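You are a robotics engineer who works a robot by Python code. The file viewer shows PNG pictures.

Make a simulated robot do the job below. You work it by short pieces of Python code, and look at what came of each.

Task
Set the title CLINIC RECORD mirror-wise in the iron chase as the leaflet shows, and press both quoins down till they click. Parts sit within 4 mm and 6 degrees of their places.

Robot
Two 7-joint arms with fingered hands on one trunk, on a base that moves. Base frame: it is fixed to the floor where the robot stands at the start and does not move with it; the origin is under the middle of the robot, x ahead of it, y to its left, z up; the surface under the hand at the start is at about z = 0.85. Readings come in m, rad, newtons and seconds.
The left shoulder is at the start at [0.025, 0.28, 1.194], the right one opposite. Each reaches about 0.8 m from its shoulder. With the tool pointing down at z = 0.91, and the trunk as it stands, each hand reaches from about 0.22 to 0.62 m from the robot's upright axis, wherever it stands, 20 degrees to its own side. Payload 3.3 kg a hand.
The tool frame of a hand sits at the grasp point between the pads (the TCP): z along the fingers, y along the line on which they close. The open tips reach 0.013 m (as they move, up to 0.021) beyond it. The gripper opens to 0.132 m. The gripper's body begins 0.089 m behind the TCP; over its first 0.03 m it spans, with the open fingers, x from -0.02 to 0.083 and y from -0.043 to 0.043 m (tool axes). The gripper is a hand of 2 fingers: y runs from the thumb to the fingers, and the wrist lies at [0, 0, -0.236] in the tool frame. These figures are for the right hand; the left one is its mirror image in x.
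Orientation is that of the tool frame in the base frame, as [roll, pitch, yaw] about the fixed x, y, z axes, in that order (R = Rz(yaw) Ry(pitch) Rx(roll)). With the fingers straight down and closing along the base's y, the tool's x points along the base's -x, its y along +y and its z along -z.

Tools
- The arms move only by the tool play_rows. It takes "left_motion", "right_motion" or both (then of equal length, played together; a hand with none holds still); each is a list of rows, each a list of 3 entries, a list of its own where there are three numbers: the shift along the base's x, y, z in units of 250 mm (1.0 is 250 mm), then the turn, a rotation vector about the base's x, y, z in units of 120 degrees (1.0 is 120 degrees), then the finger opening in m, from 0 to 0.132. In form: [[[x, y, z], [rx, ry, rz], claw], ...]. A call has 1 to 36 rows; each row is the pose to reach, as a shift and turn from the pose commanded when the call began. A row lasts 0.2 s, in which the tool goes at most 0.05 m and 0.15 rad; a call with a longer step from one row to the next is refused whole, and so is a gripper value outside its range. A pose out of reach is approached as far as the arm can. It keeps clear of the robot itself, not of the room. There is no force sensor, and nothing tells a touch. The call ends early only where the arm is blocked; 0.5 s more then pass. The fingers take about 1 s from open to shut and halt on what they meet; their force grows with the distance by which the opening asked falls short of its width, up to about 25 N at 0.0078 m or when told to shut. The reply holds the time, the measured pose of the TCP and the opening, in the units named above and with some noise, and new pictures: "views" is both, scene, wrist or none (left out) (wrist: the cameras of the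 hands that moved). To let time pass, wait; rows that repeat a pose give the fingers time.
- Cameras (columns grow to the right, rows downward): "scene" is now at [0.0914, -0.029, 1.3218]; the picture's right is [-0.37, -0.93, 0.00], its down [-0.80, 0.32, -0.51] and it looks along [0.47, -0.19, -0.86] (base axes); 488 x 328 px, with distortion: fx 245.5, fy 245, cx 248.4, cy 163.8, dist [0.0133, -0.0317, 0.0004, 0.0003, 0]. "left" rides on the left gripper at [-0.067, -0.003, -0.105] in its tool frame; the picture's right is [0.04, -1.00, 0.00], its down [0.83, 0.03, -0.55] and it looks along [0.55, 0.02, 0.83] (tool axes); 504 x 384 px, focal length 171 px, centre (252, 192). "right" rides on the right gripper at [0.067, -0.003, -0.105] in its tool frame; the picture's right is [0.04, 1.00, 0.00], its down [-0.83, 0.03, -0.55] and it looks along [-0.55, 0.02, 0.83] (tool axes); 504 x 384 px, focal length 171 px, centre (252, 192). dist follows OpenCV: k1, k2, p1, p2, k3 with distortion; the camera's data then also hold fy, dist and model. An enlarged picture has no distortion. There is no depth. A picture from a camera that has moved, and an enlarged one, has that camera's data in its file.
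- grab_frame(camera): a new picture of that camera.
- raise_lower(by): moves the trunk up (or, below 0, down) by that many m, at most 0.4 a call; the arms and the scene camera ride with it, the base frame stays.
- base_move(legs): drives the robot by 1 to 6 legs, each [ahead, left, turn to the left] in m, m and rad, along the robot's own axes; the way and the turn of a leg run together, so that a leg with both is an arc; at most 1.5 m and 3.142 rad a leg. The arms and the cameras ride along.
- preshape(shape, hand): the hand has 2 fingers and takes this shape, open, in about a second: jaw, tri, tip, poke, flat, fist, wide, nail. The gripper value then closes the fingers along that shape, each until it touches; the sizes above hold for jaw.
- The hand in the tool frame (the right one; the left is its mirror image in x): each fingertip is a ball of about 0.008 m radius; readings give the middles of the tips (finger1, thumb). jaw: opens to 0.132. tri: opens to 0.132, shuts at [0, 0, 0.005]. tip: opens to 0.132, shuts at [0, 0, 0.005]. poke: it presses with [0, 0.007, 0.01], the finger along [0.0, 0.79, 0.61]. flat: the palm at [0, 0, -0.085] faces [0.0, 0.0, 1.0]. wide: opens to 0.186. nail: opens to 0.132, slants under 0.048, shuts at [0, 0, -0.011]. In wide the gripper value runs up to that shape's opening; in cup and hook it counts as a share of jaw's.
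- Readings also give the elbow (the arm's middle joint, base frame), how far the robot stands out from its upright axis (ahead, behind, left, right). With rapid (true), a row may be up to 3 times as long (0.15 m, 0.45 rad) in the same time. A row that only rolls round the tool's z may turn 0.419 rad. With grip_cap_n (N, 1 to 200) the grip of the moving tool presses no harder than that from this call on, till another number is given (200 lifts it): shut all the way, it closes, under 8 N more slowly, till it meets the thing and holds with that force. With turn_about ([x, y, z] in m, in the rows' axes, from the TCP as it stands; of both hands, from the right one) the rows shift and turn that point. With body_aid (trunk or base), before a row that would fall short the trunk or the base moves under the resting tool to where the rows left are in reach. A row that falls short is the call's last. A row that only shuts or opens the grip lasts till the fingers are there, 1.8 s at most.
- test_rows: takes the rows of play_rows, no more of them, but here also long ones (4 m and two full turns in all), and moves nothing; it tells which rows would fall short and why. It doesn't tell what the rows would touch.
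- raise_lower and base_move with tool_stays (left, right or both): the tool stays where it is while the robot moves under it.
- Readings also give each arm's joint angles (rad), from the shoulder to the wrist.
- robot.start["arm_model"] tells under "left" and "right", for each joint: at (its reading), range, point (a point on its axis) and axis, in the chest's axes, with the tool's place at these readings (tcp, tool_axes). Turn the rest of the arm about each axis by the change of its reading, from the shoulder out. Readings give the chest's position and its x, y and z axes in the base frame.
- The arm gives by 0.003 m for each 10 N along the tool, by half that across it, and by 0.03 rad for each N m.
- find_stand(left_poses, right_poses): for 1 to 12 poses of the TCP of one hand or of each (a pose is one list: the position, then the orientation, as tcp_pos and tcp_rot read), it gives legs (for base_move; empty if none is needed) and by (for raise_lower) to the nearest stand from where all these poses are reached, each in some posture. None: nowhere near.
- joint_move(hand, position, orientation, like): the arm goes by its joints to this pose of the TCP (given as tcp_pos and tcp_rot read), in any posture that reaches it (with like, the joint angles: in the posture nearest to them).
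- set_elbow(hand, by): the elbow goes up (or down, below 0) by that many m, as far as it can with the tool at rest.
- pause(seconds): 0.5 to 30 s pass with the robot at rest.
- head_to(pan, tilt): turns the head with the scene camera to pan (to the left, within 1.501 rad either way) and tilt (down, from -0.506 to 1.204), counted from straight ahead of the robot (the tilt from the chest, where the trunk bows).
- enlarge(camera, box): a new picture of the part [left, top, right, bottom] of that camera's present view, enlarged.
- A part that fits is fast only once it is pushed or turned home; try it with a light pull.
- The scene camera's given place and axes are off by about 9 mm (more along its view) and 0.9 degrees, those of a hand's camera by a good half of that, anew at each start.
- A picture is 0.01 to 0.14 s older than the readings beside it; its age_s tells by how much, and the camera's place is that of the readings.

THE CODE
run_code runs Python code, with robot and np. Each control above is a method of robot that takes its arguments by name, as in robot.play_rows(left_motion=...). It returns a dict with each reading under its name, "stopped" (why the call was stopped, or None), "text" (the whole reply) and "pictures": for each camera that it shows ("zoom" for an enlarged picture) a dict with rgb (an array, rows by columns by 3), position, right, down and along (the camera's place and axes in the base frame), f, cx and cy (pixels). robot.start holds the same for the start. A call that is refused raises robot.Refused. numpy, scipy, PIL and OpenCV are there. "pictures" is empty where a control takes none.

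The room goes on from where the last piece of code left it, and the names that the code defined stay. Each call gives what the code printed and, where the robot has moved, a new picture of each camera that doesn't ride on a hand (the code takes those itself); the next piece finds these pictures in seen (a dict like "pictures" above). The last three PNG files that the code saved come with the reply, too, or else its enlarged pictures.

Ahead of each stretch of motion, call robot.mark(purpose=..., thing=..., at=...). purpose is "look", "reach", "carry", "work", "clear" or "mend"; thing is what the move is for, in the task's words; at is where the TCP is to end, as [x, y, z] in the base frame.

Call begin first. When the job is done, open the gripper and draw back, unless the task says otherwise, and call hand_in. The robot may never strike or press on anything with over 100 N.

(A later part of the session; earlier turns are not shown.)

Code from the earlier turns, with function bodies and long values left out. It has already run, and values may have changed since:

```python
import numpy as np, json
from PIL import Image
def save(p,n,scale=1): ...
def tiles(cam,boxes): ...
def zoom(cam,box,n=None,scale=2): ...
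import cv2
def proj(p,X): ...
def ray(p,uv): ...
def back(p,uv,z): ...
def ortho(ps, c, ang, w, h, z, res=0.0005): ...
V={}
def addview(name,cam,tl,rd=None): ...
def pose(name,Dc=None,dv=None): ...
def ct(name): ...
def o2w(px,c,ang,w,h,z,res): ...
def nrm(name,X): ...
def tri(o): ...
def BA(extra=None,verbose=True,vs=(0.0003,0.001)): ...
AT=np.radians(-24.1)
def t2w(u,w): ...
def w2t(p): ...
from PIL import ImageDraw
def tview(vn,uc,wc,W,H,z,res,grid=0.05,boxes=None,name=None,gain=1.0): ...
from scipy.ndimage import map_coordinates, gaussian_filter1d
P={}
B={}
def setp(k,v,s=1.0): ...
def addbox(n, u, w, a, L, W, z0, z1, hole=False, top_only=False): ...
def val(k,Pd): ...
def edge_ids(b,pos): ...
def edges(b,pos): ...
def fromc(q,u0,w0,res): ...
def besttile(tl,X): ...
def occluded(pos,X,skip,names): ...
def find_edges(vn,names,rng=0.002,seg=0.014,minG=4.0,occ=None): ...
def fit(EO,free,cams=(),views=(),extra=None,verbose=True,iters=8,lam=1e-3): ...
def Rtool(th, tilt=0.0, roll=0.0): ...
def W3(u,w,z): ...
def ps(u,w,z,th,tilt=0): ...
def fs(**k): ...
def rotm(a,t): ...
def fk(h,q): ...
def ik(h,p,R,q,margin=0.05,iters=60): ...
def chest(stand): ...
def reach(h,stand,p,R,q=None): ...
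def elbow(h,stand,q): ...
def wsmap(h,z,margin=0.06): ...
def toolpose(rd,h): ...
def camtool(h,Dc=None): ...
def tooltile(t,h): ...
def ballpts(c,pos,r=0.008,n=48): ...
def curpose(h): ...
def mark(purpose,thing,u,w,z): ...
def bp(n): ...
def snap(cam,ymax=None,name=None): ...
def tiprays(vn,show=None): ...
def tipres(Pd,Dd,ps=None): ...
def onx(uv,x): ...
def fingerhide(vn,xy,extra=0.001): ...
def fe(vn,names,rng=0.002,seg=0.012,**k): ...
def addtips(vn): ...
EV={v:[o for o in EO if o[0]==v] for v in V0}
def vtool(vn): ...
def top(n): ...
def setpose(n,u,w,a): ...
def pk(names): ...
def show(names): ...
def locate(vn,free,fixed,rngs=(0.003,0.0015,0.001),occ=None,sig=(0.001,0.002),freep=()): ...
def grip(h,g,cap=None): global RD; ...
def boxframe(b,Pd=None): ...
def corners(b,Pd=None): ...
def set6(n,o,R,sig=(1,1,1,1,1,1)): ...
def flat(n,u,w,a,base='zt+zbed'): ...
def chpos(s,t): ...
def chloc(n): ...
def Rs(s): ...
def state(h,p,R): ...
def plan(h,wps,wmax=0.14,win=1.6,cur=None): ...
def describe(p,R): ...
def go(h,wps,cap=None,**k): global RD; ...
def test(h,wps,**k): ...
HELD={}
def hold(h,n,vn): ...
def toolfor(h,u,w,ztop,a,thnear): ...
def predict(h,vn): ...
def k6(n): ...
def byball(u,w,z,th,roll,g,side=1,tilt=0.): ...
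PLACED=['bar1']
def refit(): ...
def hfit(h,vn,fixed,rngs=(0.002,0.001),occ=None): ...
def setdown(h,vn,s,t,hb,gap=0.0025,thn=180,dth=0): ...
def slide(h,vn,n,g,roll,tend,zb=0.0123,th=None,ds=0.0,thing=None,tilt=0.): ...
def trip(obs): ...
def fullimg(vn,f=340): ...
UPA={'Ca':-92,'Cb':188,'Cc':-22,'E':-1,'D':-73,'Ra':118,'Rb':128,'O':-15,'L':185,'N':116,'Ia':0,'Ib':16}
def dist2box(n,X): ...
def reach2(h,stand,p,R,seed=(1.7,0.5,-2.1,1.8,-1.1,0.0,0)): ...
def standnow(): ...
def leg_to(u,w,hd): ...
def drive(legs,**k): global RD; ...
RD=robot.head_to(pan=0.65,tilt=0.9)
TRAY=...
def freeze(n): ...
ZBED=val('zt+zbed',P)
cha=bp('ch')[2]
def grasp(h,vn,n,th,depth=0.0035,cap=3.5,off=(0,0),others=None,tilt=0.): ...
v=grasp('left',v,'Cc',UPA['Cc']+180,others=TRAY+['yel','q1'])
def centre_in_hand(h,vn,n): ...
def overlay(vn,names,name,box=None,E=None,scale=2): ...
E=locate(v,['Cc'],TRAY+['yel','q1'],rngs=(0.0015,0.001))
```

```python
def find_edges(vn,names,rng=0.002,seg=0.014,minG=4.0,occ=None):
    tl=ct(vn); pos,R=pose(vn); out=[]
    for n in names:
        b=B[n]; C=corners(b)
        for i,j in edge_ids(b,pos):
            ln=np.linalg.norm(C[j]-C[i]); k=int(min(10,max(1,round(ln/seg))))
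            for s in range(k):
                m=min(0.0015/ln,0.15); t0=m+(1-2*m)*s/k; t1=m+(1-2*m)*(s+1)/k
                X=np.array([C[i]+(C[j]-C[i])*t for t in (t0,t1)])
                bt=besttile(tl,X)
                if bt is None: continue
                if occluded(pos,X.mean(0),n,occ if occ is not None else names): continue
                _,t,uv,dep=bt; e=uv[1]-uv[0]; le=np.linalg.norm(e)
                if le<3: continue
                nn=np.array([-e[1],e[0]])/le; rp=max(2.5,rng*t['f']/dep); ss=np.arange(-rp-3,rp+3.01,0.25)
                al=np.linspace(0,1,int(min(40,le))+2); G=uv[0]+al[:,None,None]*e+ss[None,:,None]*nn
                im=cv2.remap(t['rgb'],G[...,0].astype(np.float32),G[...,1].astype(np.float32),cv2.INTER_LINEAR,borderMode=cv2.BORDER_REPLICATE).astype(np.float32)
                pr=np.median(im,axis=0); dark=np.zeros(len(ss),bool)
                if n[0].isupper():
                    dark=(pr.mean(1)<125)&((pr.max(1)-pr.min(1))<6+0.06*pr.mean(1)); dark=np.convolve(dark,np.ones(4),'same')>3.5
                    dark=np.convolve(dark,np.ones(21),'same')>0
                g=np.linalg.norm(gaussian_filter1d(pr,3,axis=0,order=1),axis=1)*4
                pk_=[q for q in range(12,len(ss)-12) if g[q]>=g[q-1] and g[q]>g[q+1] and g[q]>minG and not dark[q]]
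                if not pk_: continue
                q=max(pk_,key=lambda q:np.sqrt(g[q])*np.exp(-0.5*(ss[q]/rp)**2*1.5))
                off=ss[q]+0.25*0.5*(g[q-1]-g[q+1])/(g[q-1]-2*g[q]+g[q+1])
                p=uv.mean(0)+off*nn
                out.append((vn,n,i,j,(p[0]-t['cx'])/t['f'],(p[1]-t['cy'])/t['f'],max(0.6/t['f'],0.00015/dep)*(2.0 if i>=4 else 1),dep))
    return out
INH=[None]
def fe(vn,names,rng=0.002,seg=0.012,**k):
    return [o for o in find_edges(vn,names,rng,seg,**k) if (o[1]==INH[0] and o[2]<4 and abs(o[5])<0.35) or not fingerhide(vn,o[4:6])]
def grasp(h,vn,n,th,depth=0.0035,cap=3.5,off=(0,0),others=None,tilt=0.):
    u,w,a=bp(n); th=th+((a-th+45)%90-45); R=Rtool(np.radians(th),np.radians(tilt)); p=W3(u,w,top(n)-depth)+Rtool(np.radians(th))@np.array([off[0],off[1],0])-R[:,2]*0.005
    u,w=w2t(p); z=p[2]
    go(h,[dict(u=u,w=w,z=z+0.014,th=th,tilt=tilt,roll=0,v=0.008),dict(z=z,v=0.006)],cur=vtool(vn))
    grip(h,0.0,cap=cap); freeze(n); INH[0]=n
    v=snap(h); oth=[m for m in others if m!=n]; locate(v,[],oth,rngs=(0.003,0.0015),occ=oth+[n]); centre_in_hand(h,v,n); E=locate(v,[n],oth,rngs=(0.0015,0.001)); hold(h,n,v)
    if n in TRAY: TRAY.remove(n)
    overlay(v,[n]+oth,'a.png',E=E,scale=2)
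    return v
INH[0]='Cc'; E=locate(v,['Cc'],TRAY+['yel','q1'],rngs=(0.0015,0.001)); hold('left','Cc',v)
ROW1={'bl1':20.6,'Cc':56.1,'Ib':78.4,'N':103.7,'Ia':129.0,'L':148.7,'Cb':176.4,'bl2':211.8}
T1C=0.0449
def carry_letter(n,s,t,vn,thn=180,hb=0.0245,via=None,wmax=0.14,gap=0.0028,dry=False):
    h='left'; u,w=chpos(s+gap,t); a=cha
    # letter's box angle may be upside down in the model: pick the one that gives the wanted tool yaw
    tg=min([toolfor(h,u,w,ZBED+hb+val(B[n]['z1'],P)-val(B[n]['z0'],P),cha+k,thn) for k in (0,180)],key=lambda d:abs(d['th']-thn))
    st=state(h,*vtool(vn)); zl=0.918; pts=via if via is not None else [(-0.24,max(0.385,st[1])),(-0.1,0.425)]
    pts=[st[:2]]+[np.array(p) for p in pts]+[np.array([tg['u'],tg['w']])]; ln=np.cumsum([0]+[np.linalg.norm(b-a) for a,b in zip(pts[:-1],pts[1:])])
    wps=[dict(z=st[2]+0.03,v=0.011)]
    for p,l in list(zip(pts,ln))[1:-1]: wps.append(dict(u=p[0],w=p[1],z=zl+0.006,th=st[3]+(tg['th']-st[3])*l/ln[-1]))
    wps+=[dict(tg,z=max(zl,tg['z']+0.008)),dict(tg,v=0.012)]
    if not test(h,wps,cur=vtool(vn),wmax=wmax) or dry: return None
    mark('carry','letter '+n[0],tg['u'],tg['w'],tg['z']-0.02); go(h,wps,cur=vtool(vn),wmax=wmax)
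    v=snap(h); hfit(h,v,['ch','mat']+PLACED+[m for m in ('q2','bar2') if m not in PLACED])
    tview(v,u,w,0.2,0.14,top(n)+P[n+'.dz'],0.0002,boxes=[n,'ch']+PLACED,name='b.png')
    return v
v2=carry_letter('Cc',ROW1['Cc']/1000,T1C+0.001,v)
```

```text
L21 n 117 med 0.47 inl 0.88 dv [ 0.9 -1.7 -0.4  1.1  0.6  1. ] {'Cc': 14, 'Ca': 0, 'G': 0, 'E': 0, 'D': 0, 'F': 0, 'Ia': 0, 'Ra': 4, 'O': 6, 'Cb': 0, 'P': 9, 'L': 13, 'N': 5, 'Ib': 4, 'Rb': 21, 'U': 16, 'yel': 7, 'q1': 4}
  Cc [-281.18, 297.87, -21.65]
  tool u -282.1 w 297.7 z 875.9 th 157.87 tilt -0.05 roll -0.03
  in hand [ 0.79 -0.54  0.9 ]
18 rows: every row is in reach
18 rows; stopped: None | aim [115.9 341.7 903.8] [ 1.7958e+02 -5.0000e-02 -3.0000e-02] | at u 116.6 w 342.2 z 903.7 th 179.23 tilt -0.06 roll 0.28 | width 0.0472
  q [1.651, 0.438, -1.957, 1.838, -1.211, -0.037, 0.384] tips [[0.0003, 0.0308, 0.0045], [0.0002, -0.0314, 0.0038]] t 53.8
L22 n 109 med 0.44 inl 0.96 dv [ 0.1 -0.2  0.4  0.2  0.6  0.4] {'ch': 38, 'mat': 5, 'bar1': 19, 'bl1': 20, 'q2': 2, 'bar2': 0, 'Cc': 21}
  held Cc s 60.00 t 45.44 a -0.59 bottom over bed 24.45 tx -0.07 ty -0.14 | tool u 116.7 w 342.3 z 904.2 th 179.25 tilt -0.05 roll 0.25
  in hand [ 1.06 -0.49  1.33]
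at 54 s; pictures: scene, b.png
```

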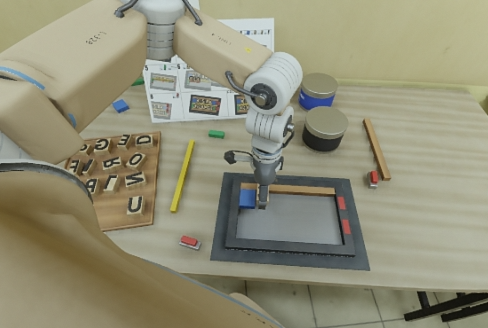

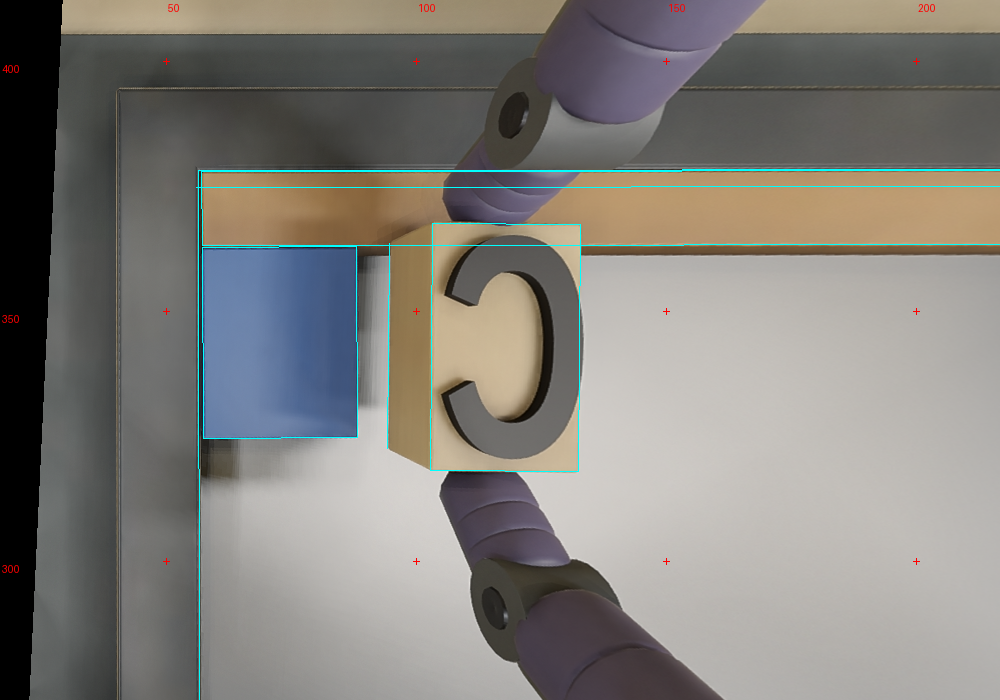

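```python
def setdown(h,vn,s,t,hb,gap=0.0025,tgap=0.0013,dth=0):
    n=HELD[h][0]; b=B[n]; ht=val(b['z1'],P)-val(b['z0'],P); a=P[n+'.a']; a=cha+90*round((np.degrees(a)-cha)/90)
    st=state(h,*vtool(vn)); o,Rb,_=boxframe(n); u,w=chpos(s,t); u1,w1=chpos(s+gap,t+tgap); du=np.array([u,w])-w2t(o); du1=np.array([u1,w1])-w2t(o); dz=ZBED+hb+ht-o[2]
    th=st[3]+a-np.degrees(P[n+'.a'])+dth
    wps=[dict(u=st[0]+du1[0],w=st[1]+du1[1],z=st[2]+dz*0.3,th=th,v=0.006),dict(z=st[2]+dz+0.002,v=0.006),dict(u=st[0]+du[0],w=st[1]+du[1],z=st[2]+dz,v=0.003,n=1.2)]
    go(h,wps,cur=vtool(vn))
def FIX(): return ['ch','mat']+PLACED+[m for m in ('q2','bar2') if m not in PLACED]
def hb_for(h,vn,zobst,margin=0.0008):
    n=HELD[h][0]; p,R=vtool(vn); zb=(p+R@np.array(RD[h+'_fingertips'][1])*[0,1,1])[2] if False else (p+R@(np.array(RD[h+'_fingertips'][1])*[0,1,0]+[0,0,0.0048]))[2]
    return val(B[n]['z0'],P)+P[n+'.dz']-ZBED-(zb-0.0082-zobst-margin)
v=v2; hb=hb_for('left',v,ZBED+P['hF']); print('hb',hb)
setdown('left',v,ROW1['Cc']/1000,T1C,hb)
v=snap('left'); hfit('left',v,FIX()); u,w,_=bp('Cc')
tview(v,u,w,0.2,0.14,top('Cc')+P['Cc.dz'],0.0002,name='b.png')
```

```text
hb 0.006833191135020764
6 rows; stopped: None | aim [112.8 342.8 886.6] [ 1.7984e+02 -5.0000e-02  2.5000e-01] | at u 111.3 w 341.5 z 886.9 th 180.20 tilt 0.23 roll 0.18 | width 0.0469
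  q [1.609, 0.447, -1.972, 1.819, -1.182, -0.075, 0.374] tips [[0.0003, 0.0308, 0.0045], [0.0002, -0.0314, 0.0038]] t 55.2
L23 n 107 med 0.37 inl 0.98 dv [ 0.2 -2.5  0.1 -0.2 -0.4  1.1] {'ch': 33, 'mat': 7, 'bar1': 27, 'bl1': 22, 'q2': 0, 'bar2': 0, 'Cc': 16}
  held Cc s 56.37 t 44.82 a 0.03 bottom over bed 7.88 tx -0.71 ty 0.51 | tool u 113.5 w 342.7 z 887.0 th 180.26 tilt 0.23 roll 0.20
  in hand [ 0.62 -0.62  0.69]
at 55 s; pictures: scene, b.png
```

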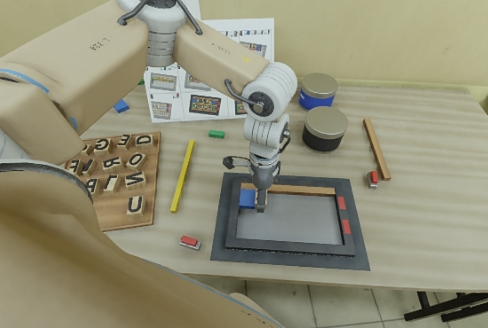

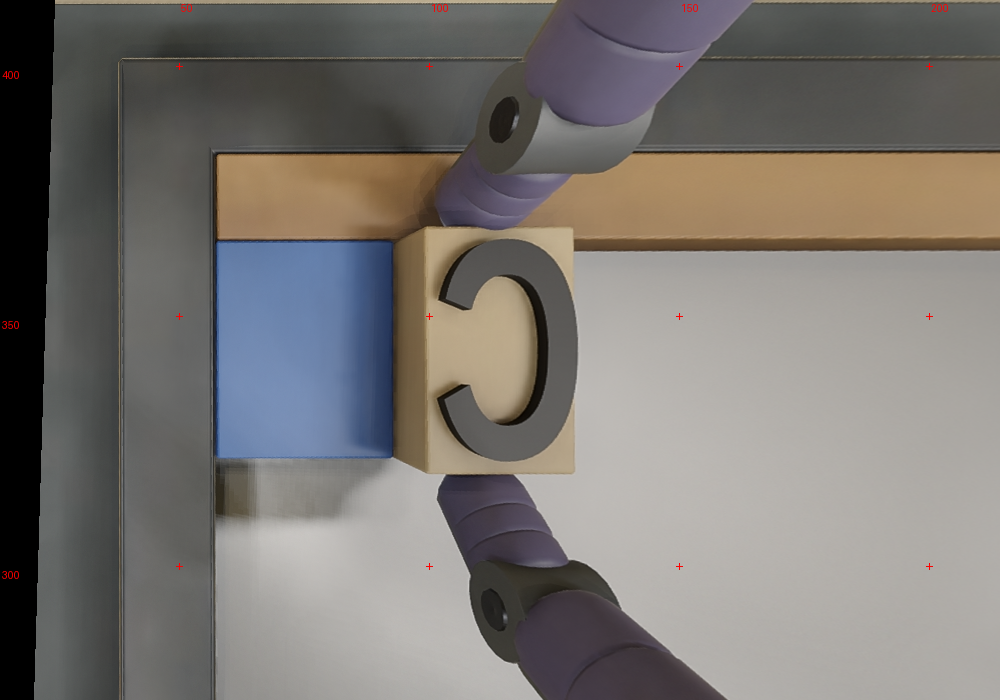

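```python
def release(h,g=0.054):
    n=HELD[h][0]; s_,t_,a_=chloc(n); u,w,a=bp(n); grip(h,g); INH[0]=None
    flat(n,u,w,a); v=snap(h); E=locate(v,[n]+PLACED[-2:] if len(PLACED)>2 else [n],[m for m in FIX() if len(PLACED)<=2 or m not in PLACED[-2:]]); PLACED.append(n)
    for m in PLACED[-3:]: print(m,np.round(np.array(chloc(m))*[1e3,1e3,1],2))
    tview(v,u,w,0.2,0.14,top(n),0.0002,boxes=[n],name='b.png'); return v
v=release('left')
```

```text
grip 0.054 -> 0.0527 [[-0.0007, 0.0344, 0.0054], [0.0002, -0.0356, 0.0037]] dt 1.0 None | u 111.0 w 341.3 z 886.8 th 180.20 tilt 0.23 roll 0.20
L24 n 93 med 0.43 inl 0.86 dv [ 0.2 -2.4  0.3  0.  -0.9  0.9] {'Cc': 6, 'ch': 30, 'mat': 7, 'bar1': 27, 'bl1': 10, 'q2': 0, 'bar2': 0}
  Cc [115.26, 343.61, 0.73]
  tool u 113.1 w 342.6 z 887.0 th 180.25 tilt 0.21 roll 0.25
bar1 [125.34   9.98  90.  ]
bl1 [20.89 44.64  0.26]
Cc [57.46 44.57  0.66]
at 56 s; pictures: scene, b.png
```

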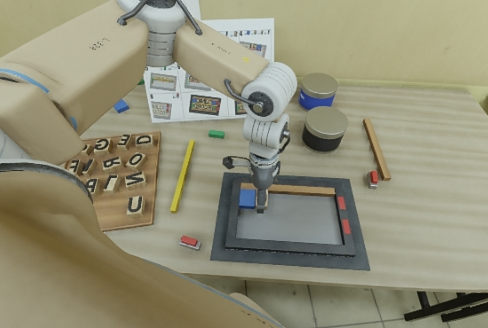

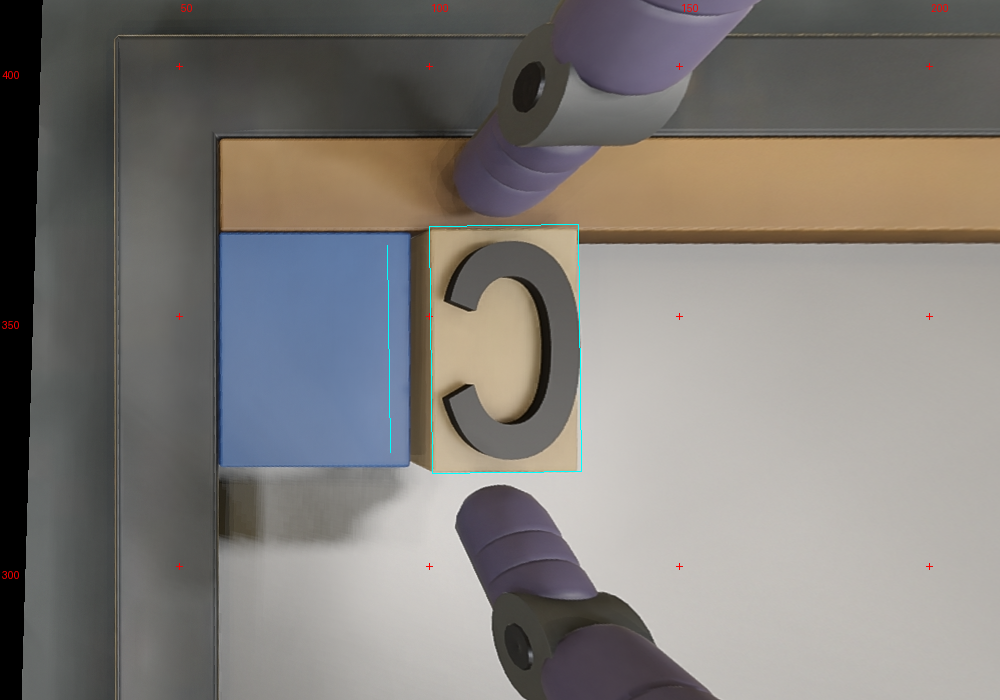

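```python
E=locate(v,['Cc'],[m for m in FIX() if m!='Cc'],rngs=(0.0015,0.001)); print(chloc('Cc'))
print([(o[2],o[3]) for o in E if o[1]=='Cc'])
overlay(v,['Cc','bl1','bar1'],'a.png',E=E)
```

```text
L24 n 93 med 0.41 inl 0.87 dv [ 0.2 -2.4  0.3  0.  -0.9  1. ] {'Cc': 6, 'ch': 31, 'mat': 7, 'bar1': 27, 'bl1': 10, 'q2': 0, 'bar2': 0}
  Cc [115.27, 343.6, 0.74]
  tool u 113.1 w 342.6 z 887.0 th 180.26 tilt 0.21 roll 0.25
(np.float64(0.05746621865103081), np.float64(0.0445726053550122), np.float64(0.6771478831407904))
[(0, 1), (0, 1), (1, 2), (1, 2), (2, 3), (2, 3), (3, 0), (3, 0), (3, 0), (3, 0)]
at 56 s; pictures: a.png
```

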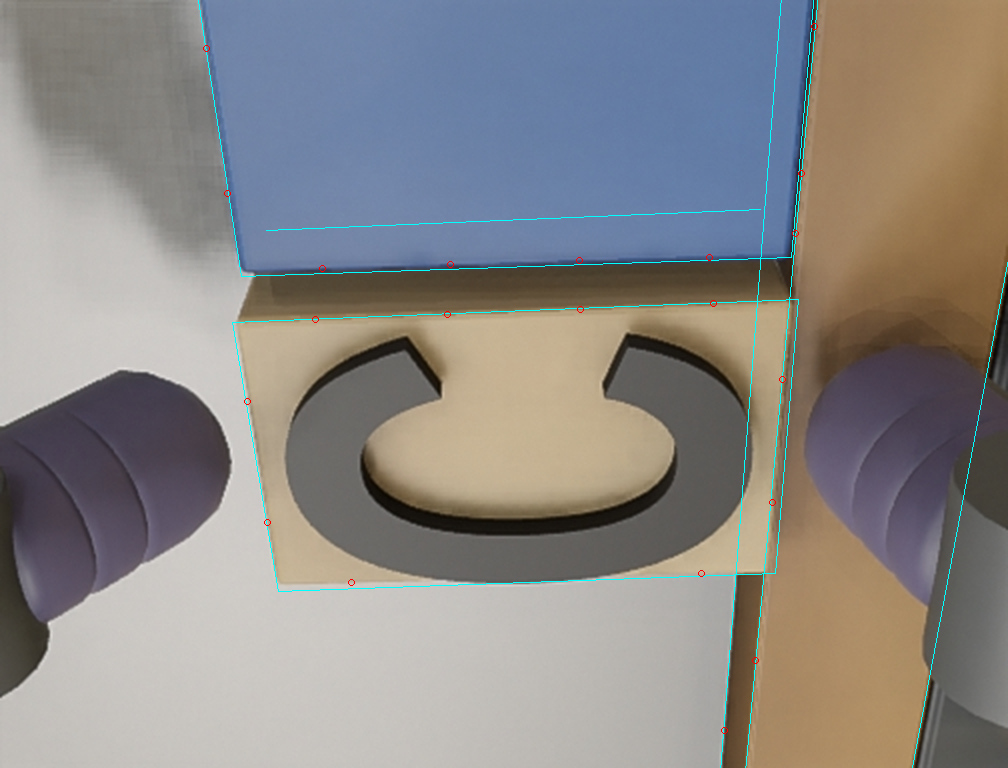

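```python
def approach(n,th,vn,via=None,g=0.059,wmax=0.14,thing=None,dry=False,zover=0.029,tilt=0.,zl=0.925):
    h='left'; cur=vtool(vn); st=state(h,*cur); u,w,a=bp(n); th=th+((a-th+45)%90-45); zt_=top(n)
    pts=via if via is not None else [(-0.1,0.425),(-0.26,max(0.385,w))]
    pts=[st[:2]]+[np.array(p) for p in pts]+[np.array([u,w])]; ln=np.cumsum([0]+[np.linalg.norm(b-a) for a,b in zip(pts[:-1],pts[1:])])
    wps=[dict(z=max(st[2]+0.015,0.908),roll=st[5]*0.6,w=st[1]-(0.002 if abs(st[5])>3 else 0),v=0.012)]
    for p,l in list(zip(pts,ln))[1:-1]: wps.append(dict(u=p[0],w=p[1],z=zl,th=st[3]+(th-st[3])*l/ln[-1],tilt=tilt*l/ln[-1],roll=0,g=g))
    wps+=[dict(u=u,w=w,z=zt_+zover+0.008,th=th,tilt=tilt,roll=0,g=g,v=0.036),dict(z=zt_+zover,v=0.012)]
    if not test(h,wps,cur=cur,wmax=wmax) or dry: return None
    mark('reach',thing or 'letter '+n[0],u,w,zt_); go(h,wps,cur=cur,wmax=wmax)
    v=snap(h); oth=[m for m in TRAY+LOOSE if m!=n]
    locate(v,[],oth+[n],rngs=(0.004,0.002)); E=locate(v,[n],oth,rngs=(0.0015,0.001))
    tview(v,u,w,0.2,0.16,zt_,0.0002,boxes=TRAY+LOOSE,name='b.png')
    return v
LOOSE=['yel','q1','g1']
v1=approach('Ib',196,v,via=[(-0.1,0.425),(-0.28,0.385),(-0.37,0.32)])
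```

```text
20 rows: every row is in reach
20 rows; stopped: None | aim [-402.2  256.2  904. ] [196.19   0.     0.  ] | at u -403.5 w 255.6 z 904.5 th 195.88 tilt -0.24 roll -0.22 | width 0.0592
  q [1.271, 2.321, -1.862, 2.037, -1.018, -0.035, -1.033] tips [[-0.0006, 0.0375, 0.005], [0.0, -0.038, 0.004]] t 61.3
L25 n 148 med 1.38 inl 0.64 dv [ 0.8 -1.3  0.   2.4  5.2 -1.5] {'Ca': 5, 'G': 7, 'E': 7, 'D': 0, 'F': 12, 'Ia': 3, 'Ra': 0, 'O': 0, 'Cb': 11, 'P': 5, 'L': 2, 'N': 3, 'Rb': 13, 'U': 7, 'yel': 7, 'q1': 0, 'g1': 0, 'Ib': 12}
  tool u -402.5 w 256.3 z 904.5 th 195.79 tilt -0.33 roll -0.54
L25 n 140 med 0.85 inl 0.76 dv [ 0.6 -1.1 -0.   0.3  4.1 -1. ] {'Ib': 12, 'Ca': 5, 'G': 9, 'E': 3, 'D': 0, 'F': 11, 'Ia': 3, 'Ra': 0, 'O': 0, 'Cb': 11, 'P': 5, 'L': 7, 'N': 6, 'Rb': 17, 'U': 12, 'yel': 6, 'q1': 0, 'g1': 0}
  Ib [-402.09, 256.34, 16.04]
  tool u -402.5 w 256.2 z 904.5 th 195.82 tilt -0.22 roll -0.46
at 61 s; pictures: scene, b.png
```

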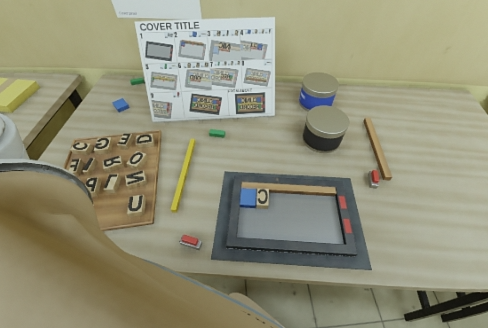

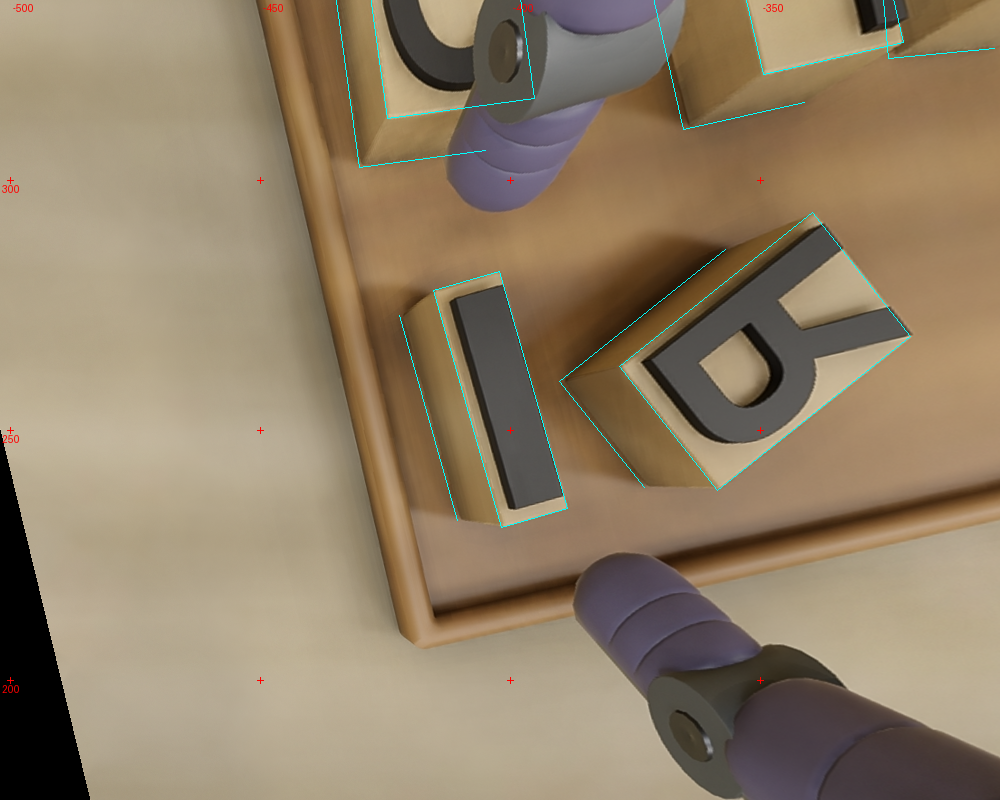

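```python
ims=[]
for z in (0.856,0.860,0.864):
    ims.append(np.hstack([np.array(tview(vn,-0.40,0.225,0.06,0.05,z,0.00015,grid=0.01)) for vn in ('L25','L20','L0','T0')]))
Image.fromarray(np.vstack(ims)).save('a.png')
```

```text
at 61 s; pictures: a.png
```

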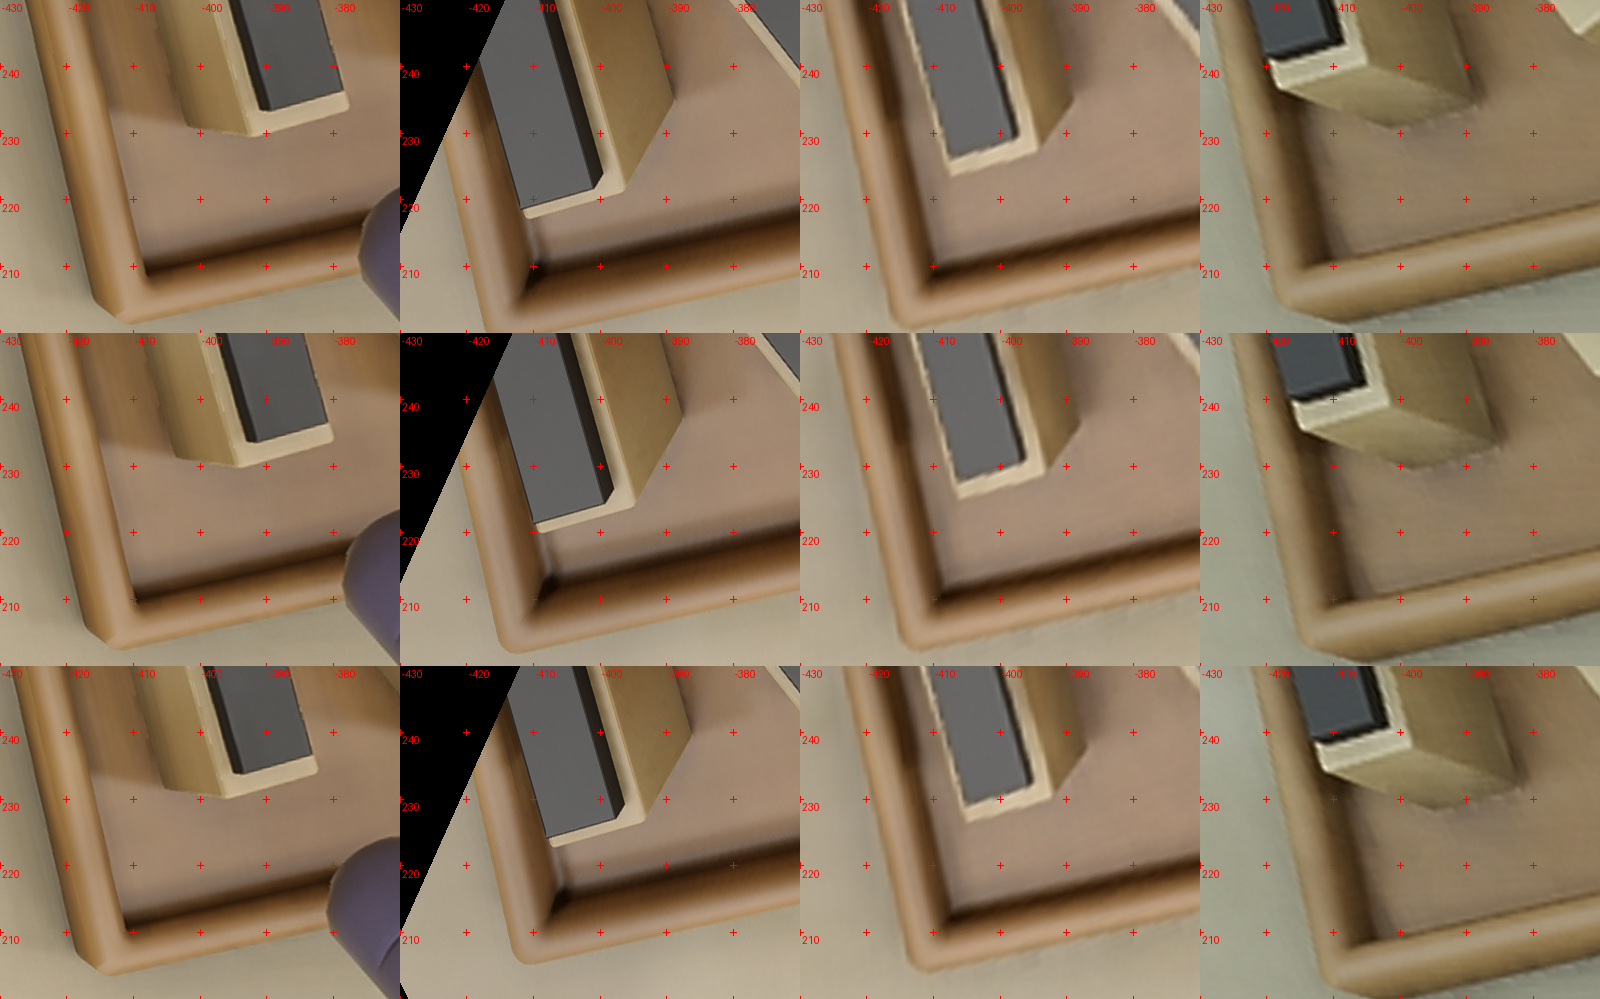

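```python
v=grasp('left',v1,'Ib',196,cap=3,others=TRAY+LOOSE)
```

```text
6 rows; stopped: None | aim [-402.1  256.3  876.5] [196.04   0.     0.  ] | at u -403.4 w 255.9 z 875.7 th 196.23 tilt -0.21 roll 0.05 | width 0.0592
  q [1.342, 2.285, -1.993, 1.986, -0.955, -0.087, -1.059] tips [[-0.0006, 0.0375, 0.005], [0.0, -0.038, 0.004]] t 62.9
grip 0.0 -> 0.0475 [[-0.0001, 0.0318, 0.0049], [-0.0002, -0.0324, 0.0044]] dt 1.0 None | u -403.2 w 255.9 z 875.7 th 196.23 tilt -0.20 roll 0.05
L26 n 102 med 1.38 inl 0.63 dv [-0.  -0.7  0.9  6.2  3.2 -0. ] {'Ca': 1, 'G': 5, 'E': 10, 'D': 0, 'F': 9, 'Ia': 3, 'Ra': 0, 'O': 0, 'Cb': 7, 'P': 3, 'L': 2, 'N': 0, 'Rb': 17, 'U': 7, 'yel': 0, 'q1': 0, 'g1': 0}
  tool u -403.1 w 255.7 z 876.2 th 196.22 tilt -0.53 roll -0.18
L26 n 110 med 1.02 inl 0.7 dv [-0.1 -0.9  1.1  7.3  2.7  0.2] {'Ib': 9, 'Ca': 1, 'G': 5, 'E': 12, 'D': 0, 'F': 11, 'Ia': 3, 'Ra': 0, 'O': 0, 'Cb': 7, 'P': 3, 'L': 4, 'N': 0, 'Rb': 14, 'U': 8, 'yel': 0, 'q1': 0, 'g1': 0}
  Ib [-401.99, 256.22, 14.9]
  tool u -403.0 w 255.7 z 876.4 th 196.24 tilt -0.59 roll -0.16
  in hand [ 1.11 -0.27  1.32]
at 64 s; pictures: scene, a.png
```

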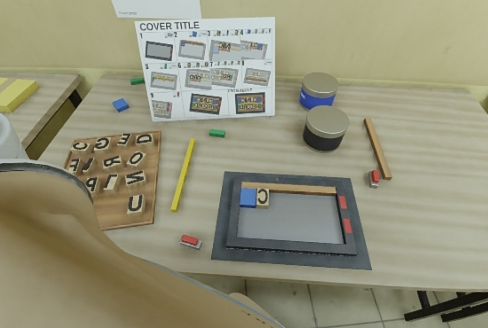

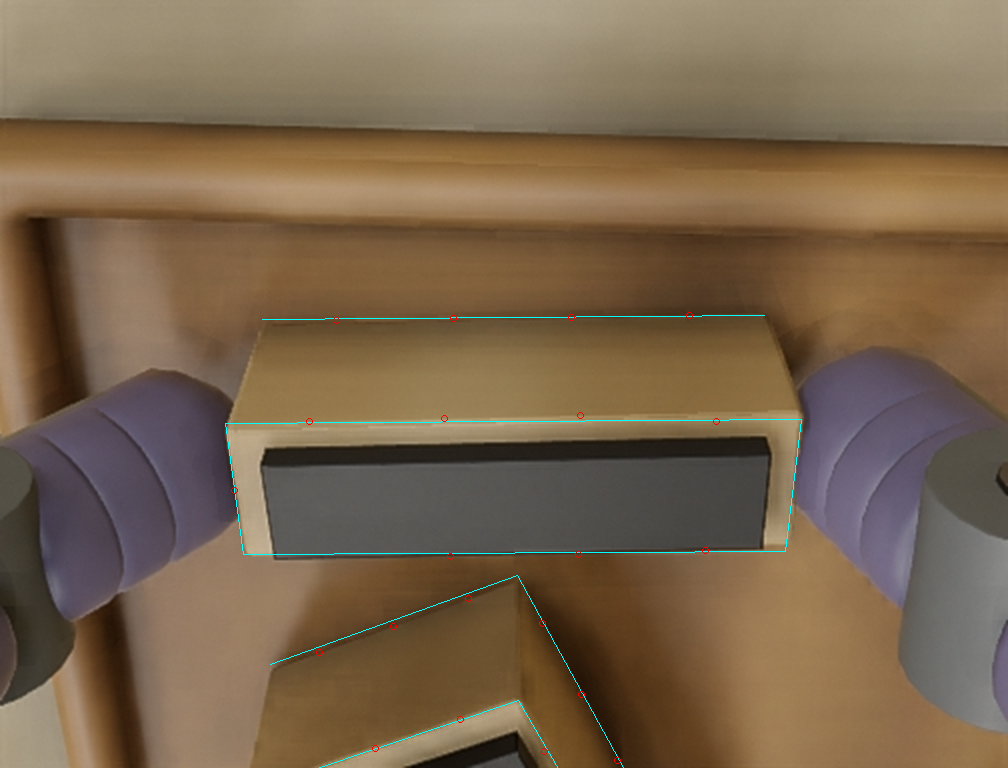

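```python
v2=carry_letter('Ib',ROW1['Ib']/1000+0.001,T1C+0.001,v,via=[(-0.37,0.32),(-0.28,0.385),(-0.1,0.425)])
```

```text
22 rows: every row is in reach
22 rows; stopped: None | aim [138.9 342.  904.2] [ 1.8141e+02 -5.9000e-01 -1.6000e-01] | at u 139.4 w 341.1 z 903.4 th 181.59 tilt 0.24 roll 0.11 | width 0.0452
  q [1.635, 0.374, -1.927, 1.749, -1.225, -0.016, 0.407] tips [[-0.0001, 0.0318, 0.0049], [-0.0002, -0.0309, 0.0055]] t 69.2
L27 n 138 med 0.37 inl 0.87 dv [ 0.8 -1.8  0.5 -0.5 -0.7  0.5] {'ch': 40, 'mat': 6, 'bar1': 24, 'bl1': 19, 'Cc': 8, 'q2': 8, 'bar2': 0, 'Ib': 15}
  held Ib s 85.86 t 45.27 a 1.21 bottom over bed 23.43 tx -0.75 ty 3.73 | tool u 140.7 w 342.6 z 903.8 th 181.61 tilt 0.26 roll 0.16
  in hand [ 2.93 -0.24  2.04]
at 69 s; pictures: scene, b.png
```

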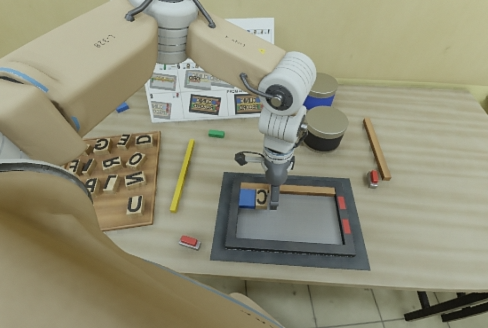

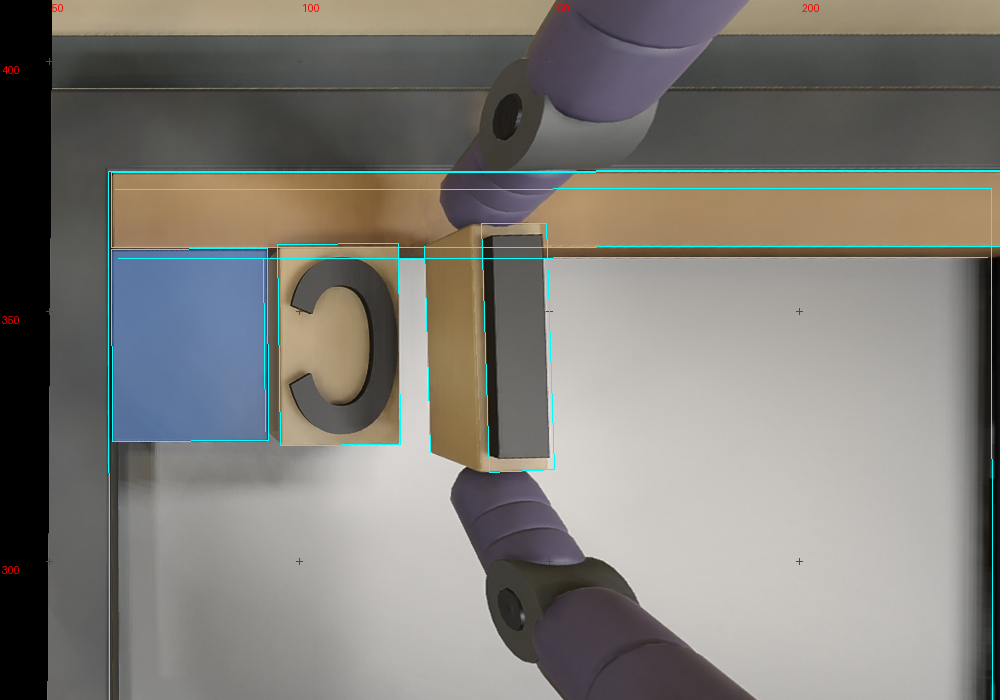

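```python
def find_edges(vn,names,rng=0.002,seg=0.014,minG=3.0,occ=None):
    tl=ct(vn); pos,R=pose(vn); out=[]
    for n in names:
        b=B[n]; C=corners(b); cen=C[:4].mean(0)
        for i,j in edge_ids(b,pos):
            ln=np.linalg.norm(C[j]-C[i]); k=int(min(10,max(1,round(ln/seg))))
            for s in range(k):
                m=min(0.0015/ln,0.15); t0=m+(1-2*m)*s/k; t1=m+(1-2*m)*(s+1)/k
                X=np.array([C[i]+(C[j]-C[i])*t for t in (t0,t1)])
                bt=besttile(tl,X)
                if bt is None: continue
                if occluded(pos,X.mean(0),n,occ if occ is not None else names): continue
                _,t,uv,dep=bt; e=uv[1]-uv[0]; le=np.linalg.norm(e)
                if le<3: continue
                nn=np.array([-e[1],e[0]])/le
                if np.dot(proj(t,cen)[0]-uv[0],nn)<0: nn=-nn   # nn points into the top face
                ppm=t['f']/dep/1000; rp=max(2.5,rng*1000*ppm); ss=np.arange(-rp-6,rp+6.01,0.25)
                al=np.linspace(0,1,int(min(40,le))+2); G=uv[0]+al[:,None,None]*e+ss[None,:,None]*nn
                im=cv2.remap(t['rgb'],G[...,0].astype(np.float32),G[...,1].astype(np.float32),cv2.INTER_LINEAR,borderMode=cv2.BORDER_REPLICATE).astype(np.float32)
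                pr=np.median(im,axis=0); bad=np.zeros(len(ss),bool)
                if n[0].isupper():
                    mu=pr.mean(1); sp=pr.max(1)-pr.min(1); dark=(mu<125)&(sp<6+0.06*mu)|(mu<40); dark=np.convolve(dark,np.ones(4),'same')>3.5
                    bad=np.convolve(dark,np.ones(19),'same')>0
                    if i<4:
                        tan=(pr[:,0]>115)&(pr[:,0]-pr[:,2]>14)&(pr[:,1]>0.8*pr[:,0]); bad|=~np.roll(tan,-10)
                g=np.linalg.norm(gaussian_filter1d(pr,3,axis=0,order=1),axis=1)*4
                pk_=[q for q in range(24,len(ss)-24) if g[q]>=g[q-1] and g[q]>g[q+1] and g[q]>minG and not bad[q]]
                if not pk_: continue
                q=max(pk_,key=lambda q:np.sqrt(g[q])*np.exp(-0.5*(ss[q]/rp)**2*1.5))
                off=ss[q]+0.25*0.5*(g[q-1]-g[q+1])/(g[q-1]-2*g[q]+g[q+1])
                p=uv.mean(0)+off*nn
                out.append((vn,n,i,j,(p[0]-t['cx'])/t['f'],(p[1]-t['cy'])/t['f'],max(0.7/t['f'],0.00022/dep)*(1.7 if i>=4 else 1),dep))
    return out
def hfit(h,vn,fixed,rngs=(0.0015,0.001),occ=None):
    n=HELD[h][0]; V[vn]['sig']=[.0012]*3+[.002]*3
    for rng in (0.004,0.002):
        predict(h,vn); E=fe(vn,fixed,rng,seg=0.008,occ=list(fixed)+[n]); fit(E,[],views=[vn],iters=2,verbose=False)
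    predict(h,vn)
    for k,s_ in zip(('u','w','a','dz','tx','ty'),(.002,.002,.03,.0006,.012,.02)): setp(n+'.'+k,P[n+'.'+k],s_)
    for rng in rngs:
        E=fe(vn,list(fixed)+[n],rng,seg=0.008); e,sd=fit(E,pk([n])+k6(n),views=[vn],iters=3,verbose=False)
    s_,t_,a_=chloc(n); b=B[n]
    print(vn,'n',len(E),'med',round(np.median(np.abs(e)),2),'inl',round(np.mean(np.abs(e)<2),2),'dv',np.round(V[vn]['d']*1000,1),'own',int(sum(1 for o,x in zip(E,e) if o[1]==n and abs(x)<2)))
    print('  held',n,'s %.2f t %.2f a %.2f bottom over bed %.2f tx %.2f ty %.2f'%(s_*1e3,t_*1e3,a_,(val(b['z0'],P)+P[n+'.dz']-ZBED)*1e3,np.degrees(P[n+'.tx']),np.degrees(P[n+'.ty'])),'| tool',describe(*vtool(vn)))
    hold(h,n,vn); return E
HELD['left']=('Ib',np.array([0.001,-0.0003,0.001]),Rtool(np.pi,0,0).T@rotm([0,0,1],AT-np.pi/2+np.radians(-0.6)))
v=v2; E=hfit('left',v,FIX()); overlay(v,['Ib','Cc','bar1'],'a.png',E=E)
locate(v,['Cc'],[m for m in FIX() if m!='Cc'],rngs=(0.001,),occ=FIX()+['Ib']); print(chloc('Cc'))
```

```text
L27 n 136 med 0.32 inl 0.96 dv [ 0.8 -1.8  0.5 -0.5 -0.7  0.5] own 15
  held Ib s 84.22 t 45.46 a 1.70 bottom over bed 23.61 tx 0.13 ty -1.03 | tool u 140.7 w 342.6 z 903.8 th 181.61 tilt 0.26 roll 0.16
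  in hand [ 1.3  -0.09  1.86]
L27 n 104 med 0.33 inl 0.97 dv [ 0.7 -1.8  0.5 -0.1 -0.9  0.6] {'Cc': 9, 'ch': 42, 'mat': 7, 'bar1': 24, 'bl1': 14, 'q2': 5, 'bar2': 0}
  Cc [115.58, 343.3, 0.71]
  tool u 140.8 w 342.6 z 903.9 th 181.62 tilt 0.23 roll 0.16
(np.float64(0.057777987018473476), np.float64(0.04487325514554323), np.float64(0.6453577320559276))
at 69 s; pictures: a.png
```

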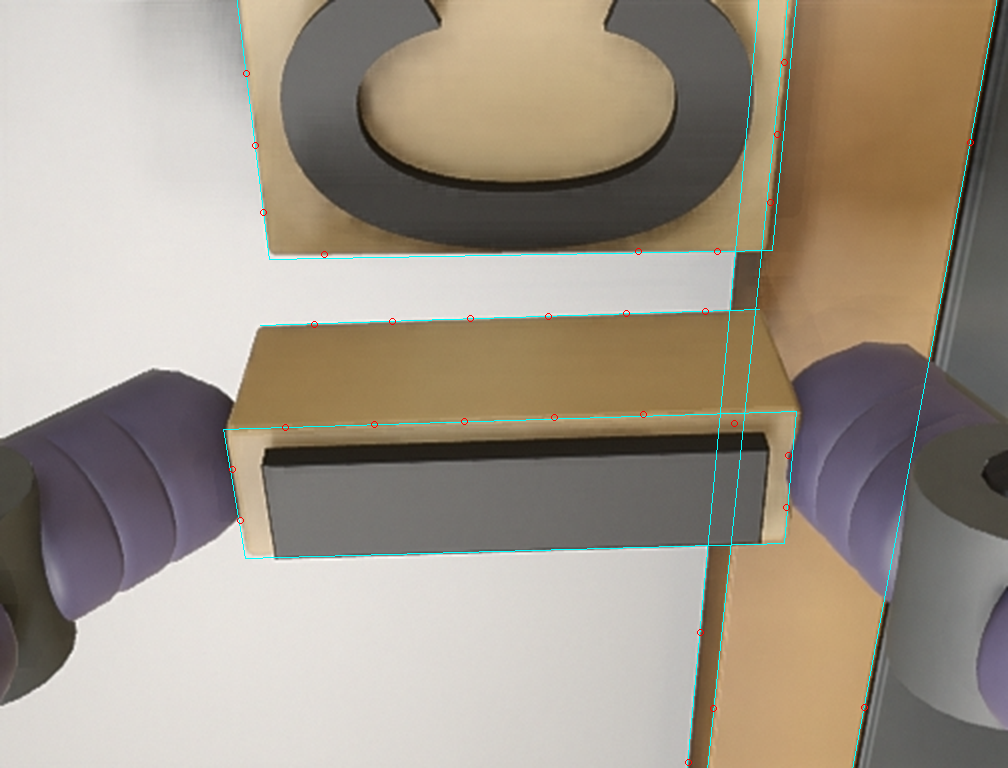

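```python
def lower(h,vn,s,t,hb=None,gap=0.003,**k):
    n=HELD[h][0]
    if hb is None: hb=hb_for(h,vn,ZBED+P['hF'],0.0005)
    print('hb',round(hb*1000,1)); setdown(h,vn,s,t,hb,gap=gap,**k)
    v=snap(h); E=hfit(h,v,FIX()); u,w,_=bp(n)
    tview(v,u,w,0.2,0.14,top(n)+P[n+'.dz'],0.0002,name='a.png'); return v
v=lower('left',v,ROW1['Ib']/1000,T1C,gap=0.0035)
```

```text
hb 6.0
6 rows; stopped: None | aim [134.9 343.2 886.3] [1.7992e+02 2.3000e-01 1.6000e-01] | at u 133.6 w 342.0 z 887.1 th 179.63 tilt 0.08 roll 0.16 | width 0.0453
  q [1.6, 0.38, -1.948, 1.735, -1.199, -0.047, 0.354] tips [[-0.0001, 0.0318, 0.0049], [-0.0002, -0.0309, 0.0055]] t 70.6
L28 n 102 med 0.38 inl 0.92 dv [ 0.7  0.3  0.4 -4.  -0.   1.6] own 10
  held Ib s 76.96 t 45.42 a 0.40 bottom over bed 7.19 tx 0.18 ty -1.14 | tool u 133.4 w 342.8 z 887.7 th 179.73 tilt 0.29 roll 0.25
  in hand [1.33 0.05 2.11]
at 71 s; pictures: scene, a.png
```

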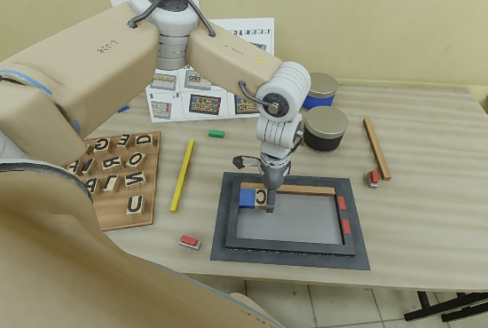

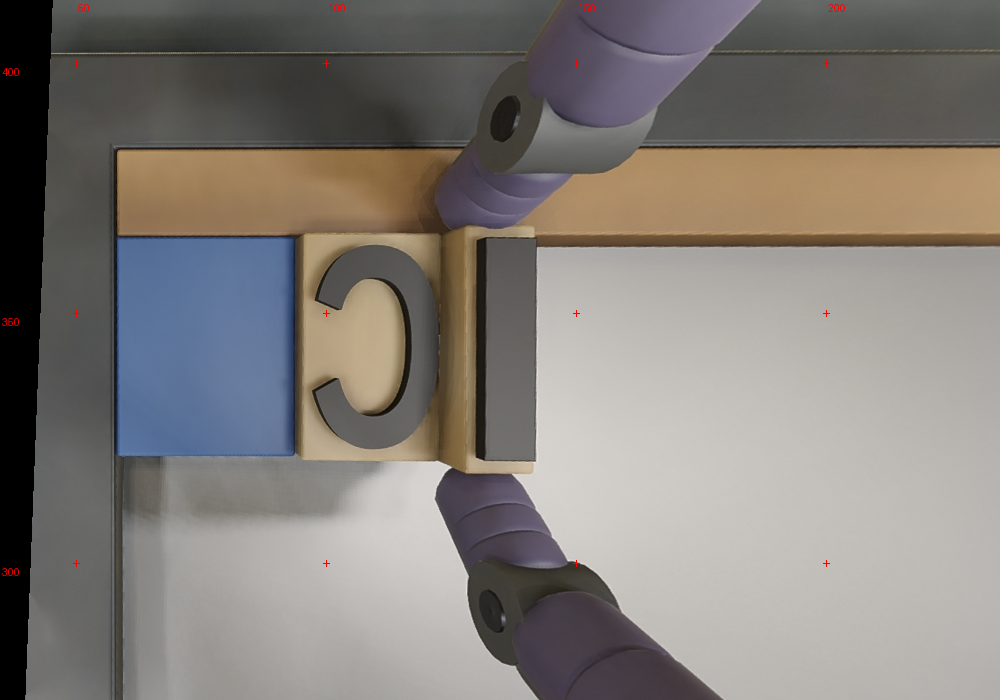

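```python
def softfree(names,su=0.002,sw=0.001,sa=0.015):
    for m in names:
        setp(m+'.u',P[m+'.u'],su); setp(m+'.w',P[m+'.w'],sw); setp(m+'.a',P[m+'.a'],sa)
    return list(names)
def recent(k=4): return [m for m in PLACED[-k:] if m not in ('bar1','yel')]
def hfit(h,vn,fixed,rngs=(0.0025,0.0015,0.001),occ=None):
    n=HELD[h][0]; V[vn]['sig']=[.0012]*3+[.002]*3; fr=softfree([m for m in recent() if m in fixed]); base=[m for m in fixed if m not in fr]
    for rng in (0.004,0.002):
        predict(h,vn); E=fe(vn,base,rng,seg=0.008,occ=list(fixed)+[n]); fit(E,[],views=[vn],iters=2,verbose=False)
    predict(h,vn)
    for k,s_ in zip(('u','w','a','dz','tx','ty'),(.002,.002,.03,.0006,.012,.02)): setp(n+'.'+k,P[n+'.'+k],s_)
    for rng in rngs:
        E=fe(vn,[m for m in fixed],rng,seg=0.008,occ=list(fixed)+[n])+fe(vn,[n],min(rng,0.0015),seg=0.008,occ=list(fixed)+[n]); e,sd=fit(E,pk([n]+fr)+k6(n),views=[vn],iters=3,verbose=False)
    s_,t_,a_=chloc(n); b=B[n]
    print(vn,'n',len(E),'med',round(np.median(np.abs(e)),2),'inl',round(np.mean(np.abs(e)<2),2),'dv',np.round(V[vn]['d']*1000,1),'own',int(sum(1 for o,x in zip(E,e) if o[1]==n and abs(x)<2)))
    print('  held',n,'s %.2f t %.2f a %.2f bottom over bed %.2f tx %.2f ty %.2f'%(s_*1e3,t_*1e3,a_,(val(b['z0'],P)+P[n+'.dz']-ZBED)*1e3,np.degrees(P[n+'.tx']),np.degrees(P[n+'.ty'])),'| tool',describe(*vtool(vn)))
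    print('  row',{m:np.round(np.array(chloc(m))*[1e3,1e3,1],1).tolist() for m in fr})
    hold(h,n,vn); return E
def survey(h,n,name='b.png',boxes=None):
    v=snap(h); fr=softfree(recent(5)); base=[m for m in FIX() if m not in fr]; V[v]['sig']=[.0012]*3+[.002]*3
    for rng in (0.004,0.002): E=fe(v,base,rng,seg=0.008,occ=FIX()); fit(E,[],views=[v],iters=2,verbose=False)
    for rng in (0.0025,0.0015,0.001): E=fe(v,FIX(),rng,seg=0.008); e,sd=fit(E,pk(fr),views=[v],iters=3,verbose=False)
    print(v,'med',round(np.median(np.abs(e)),2),'inl',round(np.mean(np.abs(e)<2),2),'tool',describe(*vtool(v)))
    print('  row',{m:np.round(np.array(chloc(m))*[1e3,1e3,1],1).tolist() for m in fr})
    u,w,_=bp(n); tview(v,u,w,0.2,0.14,top(n),0.0002,boxes=boxes,name=name); return v
def release(h,g=0.054):
    n=HELD[h][0]; u,w,a=bp(n); grip(h,g); INH[0]=None; flat(n,u,w,a); PLACED.append(n); return survey(h,n)
v=release('left')
```

```text
grip 0.054 -> 0.0541 [[-0.0006, 0.0351, 0.0054], [0.0004, -0.0344, 0.0043]] dt 1.3 None | u 132.5 w 342.3 z 886.0 th 179.71 tilt -0.02 roll 0.33
L29 med 0.26 inl 0.95 tool u 134.3 w 343.3 z 886.9 th 179.73 tilt 0.04 roll 0.36
  row {'bl1': [20.7, 44.4, -0.2], 'Cc': [55.6, 45.0, 0.2], 'Ib': [78.3, 45.5, -0.0]}
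at 72 s; pictures: scene, b.png
```

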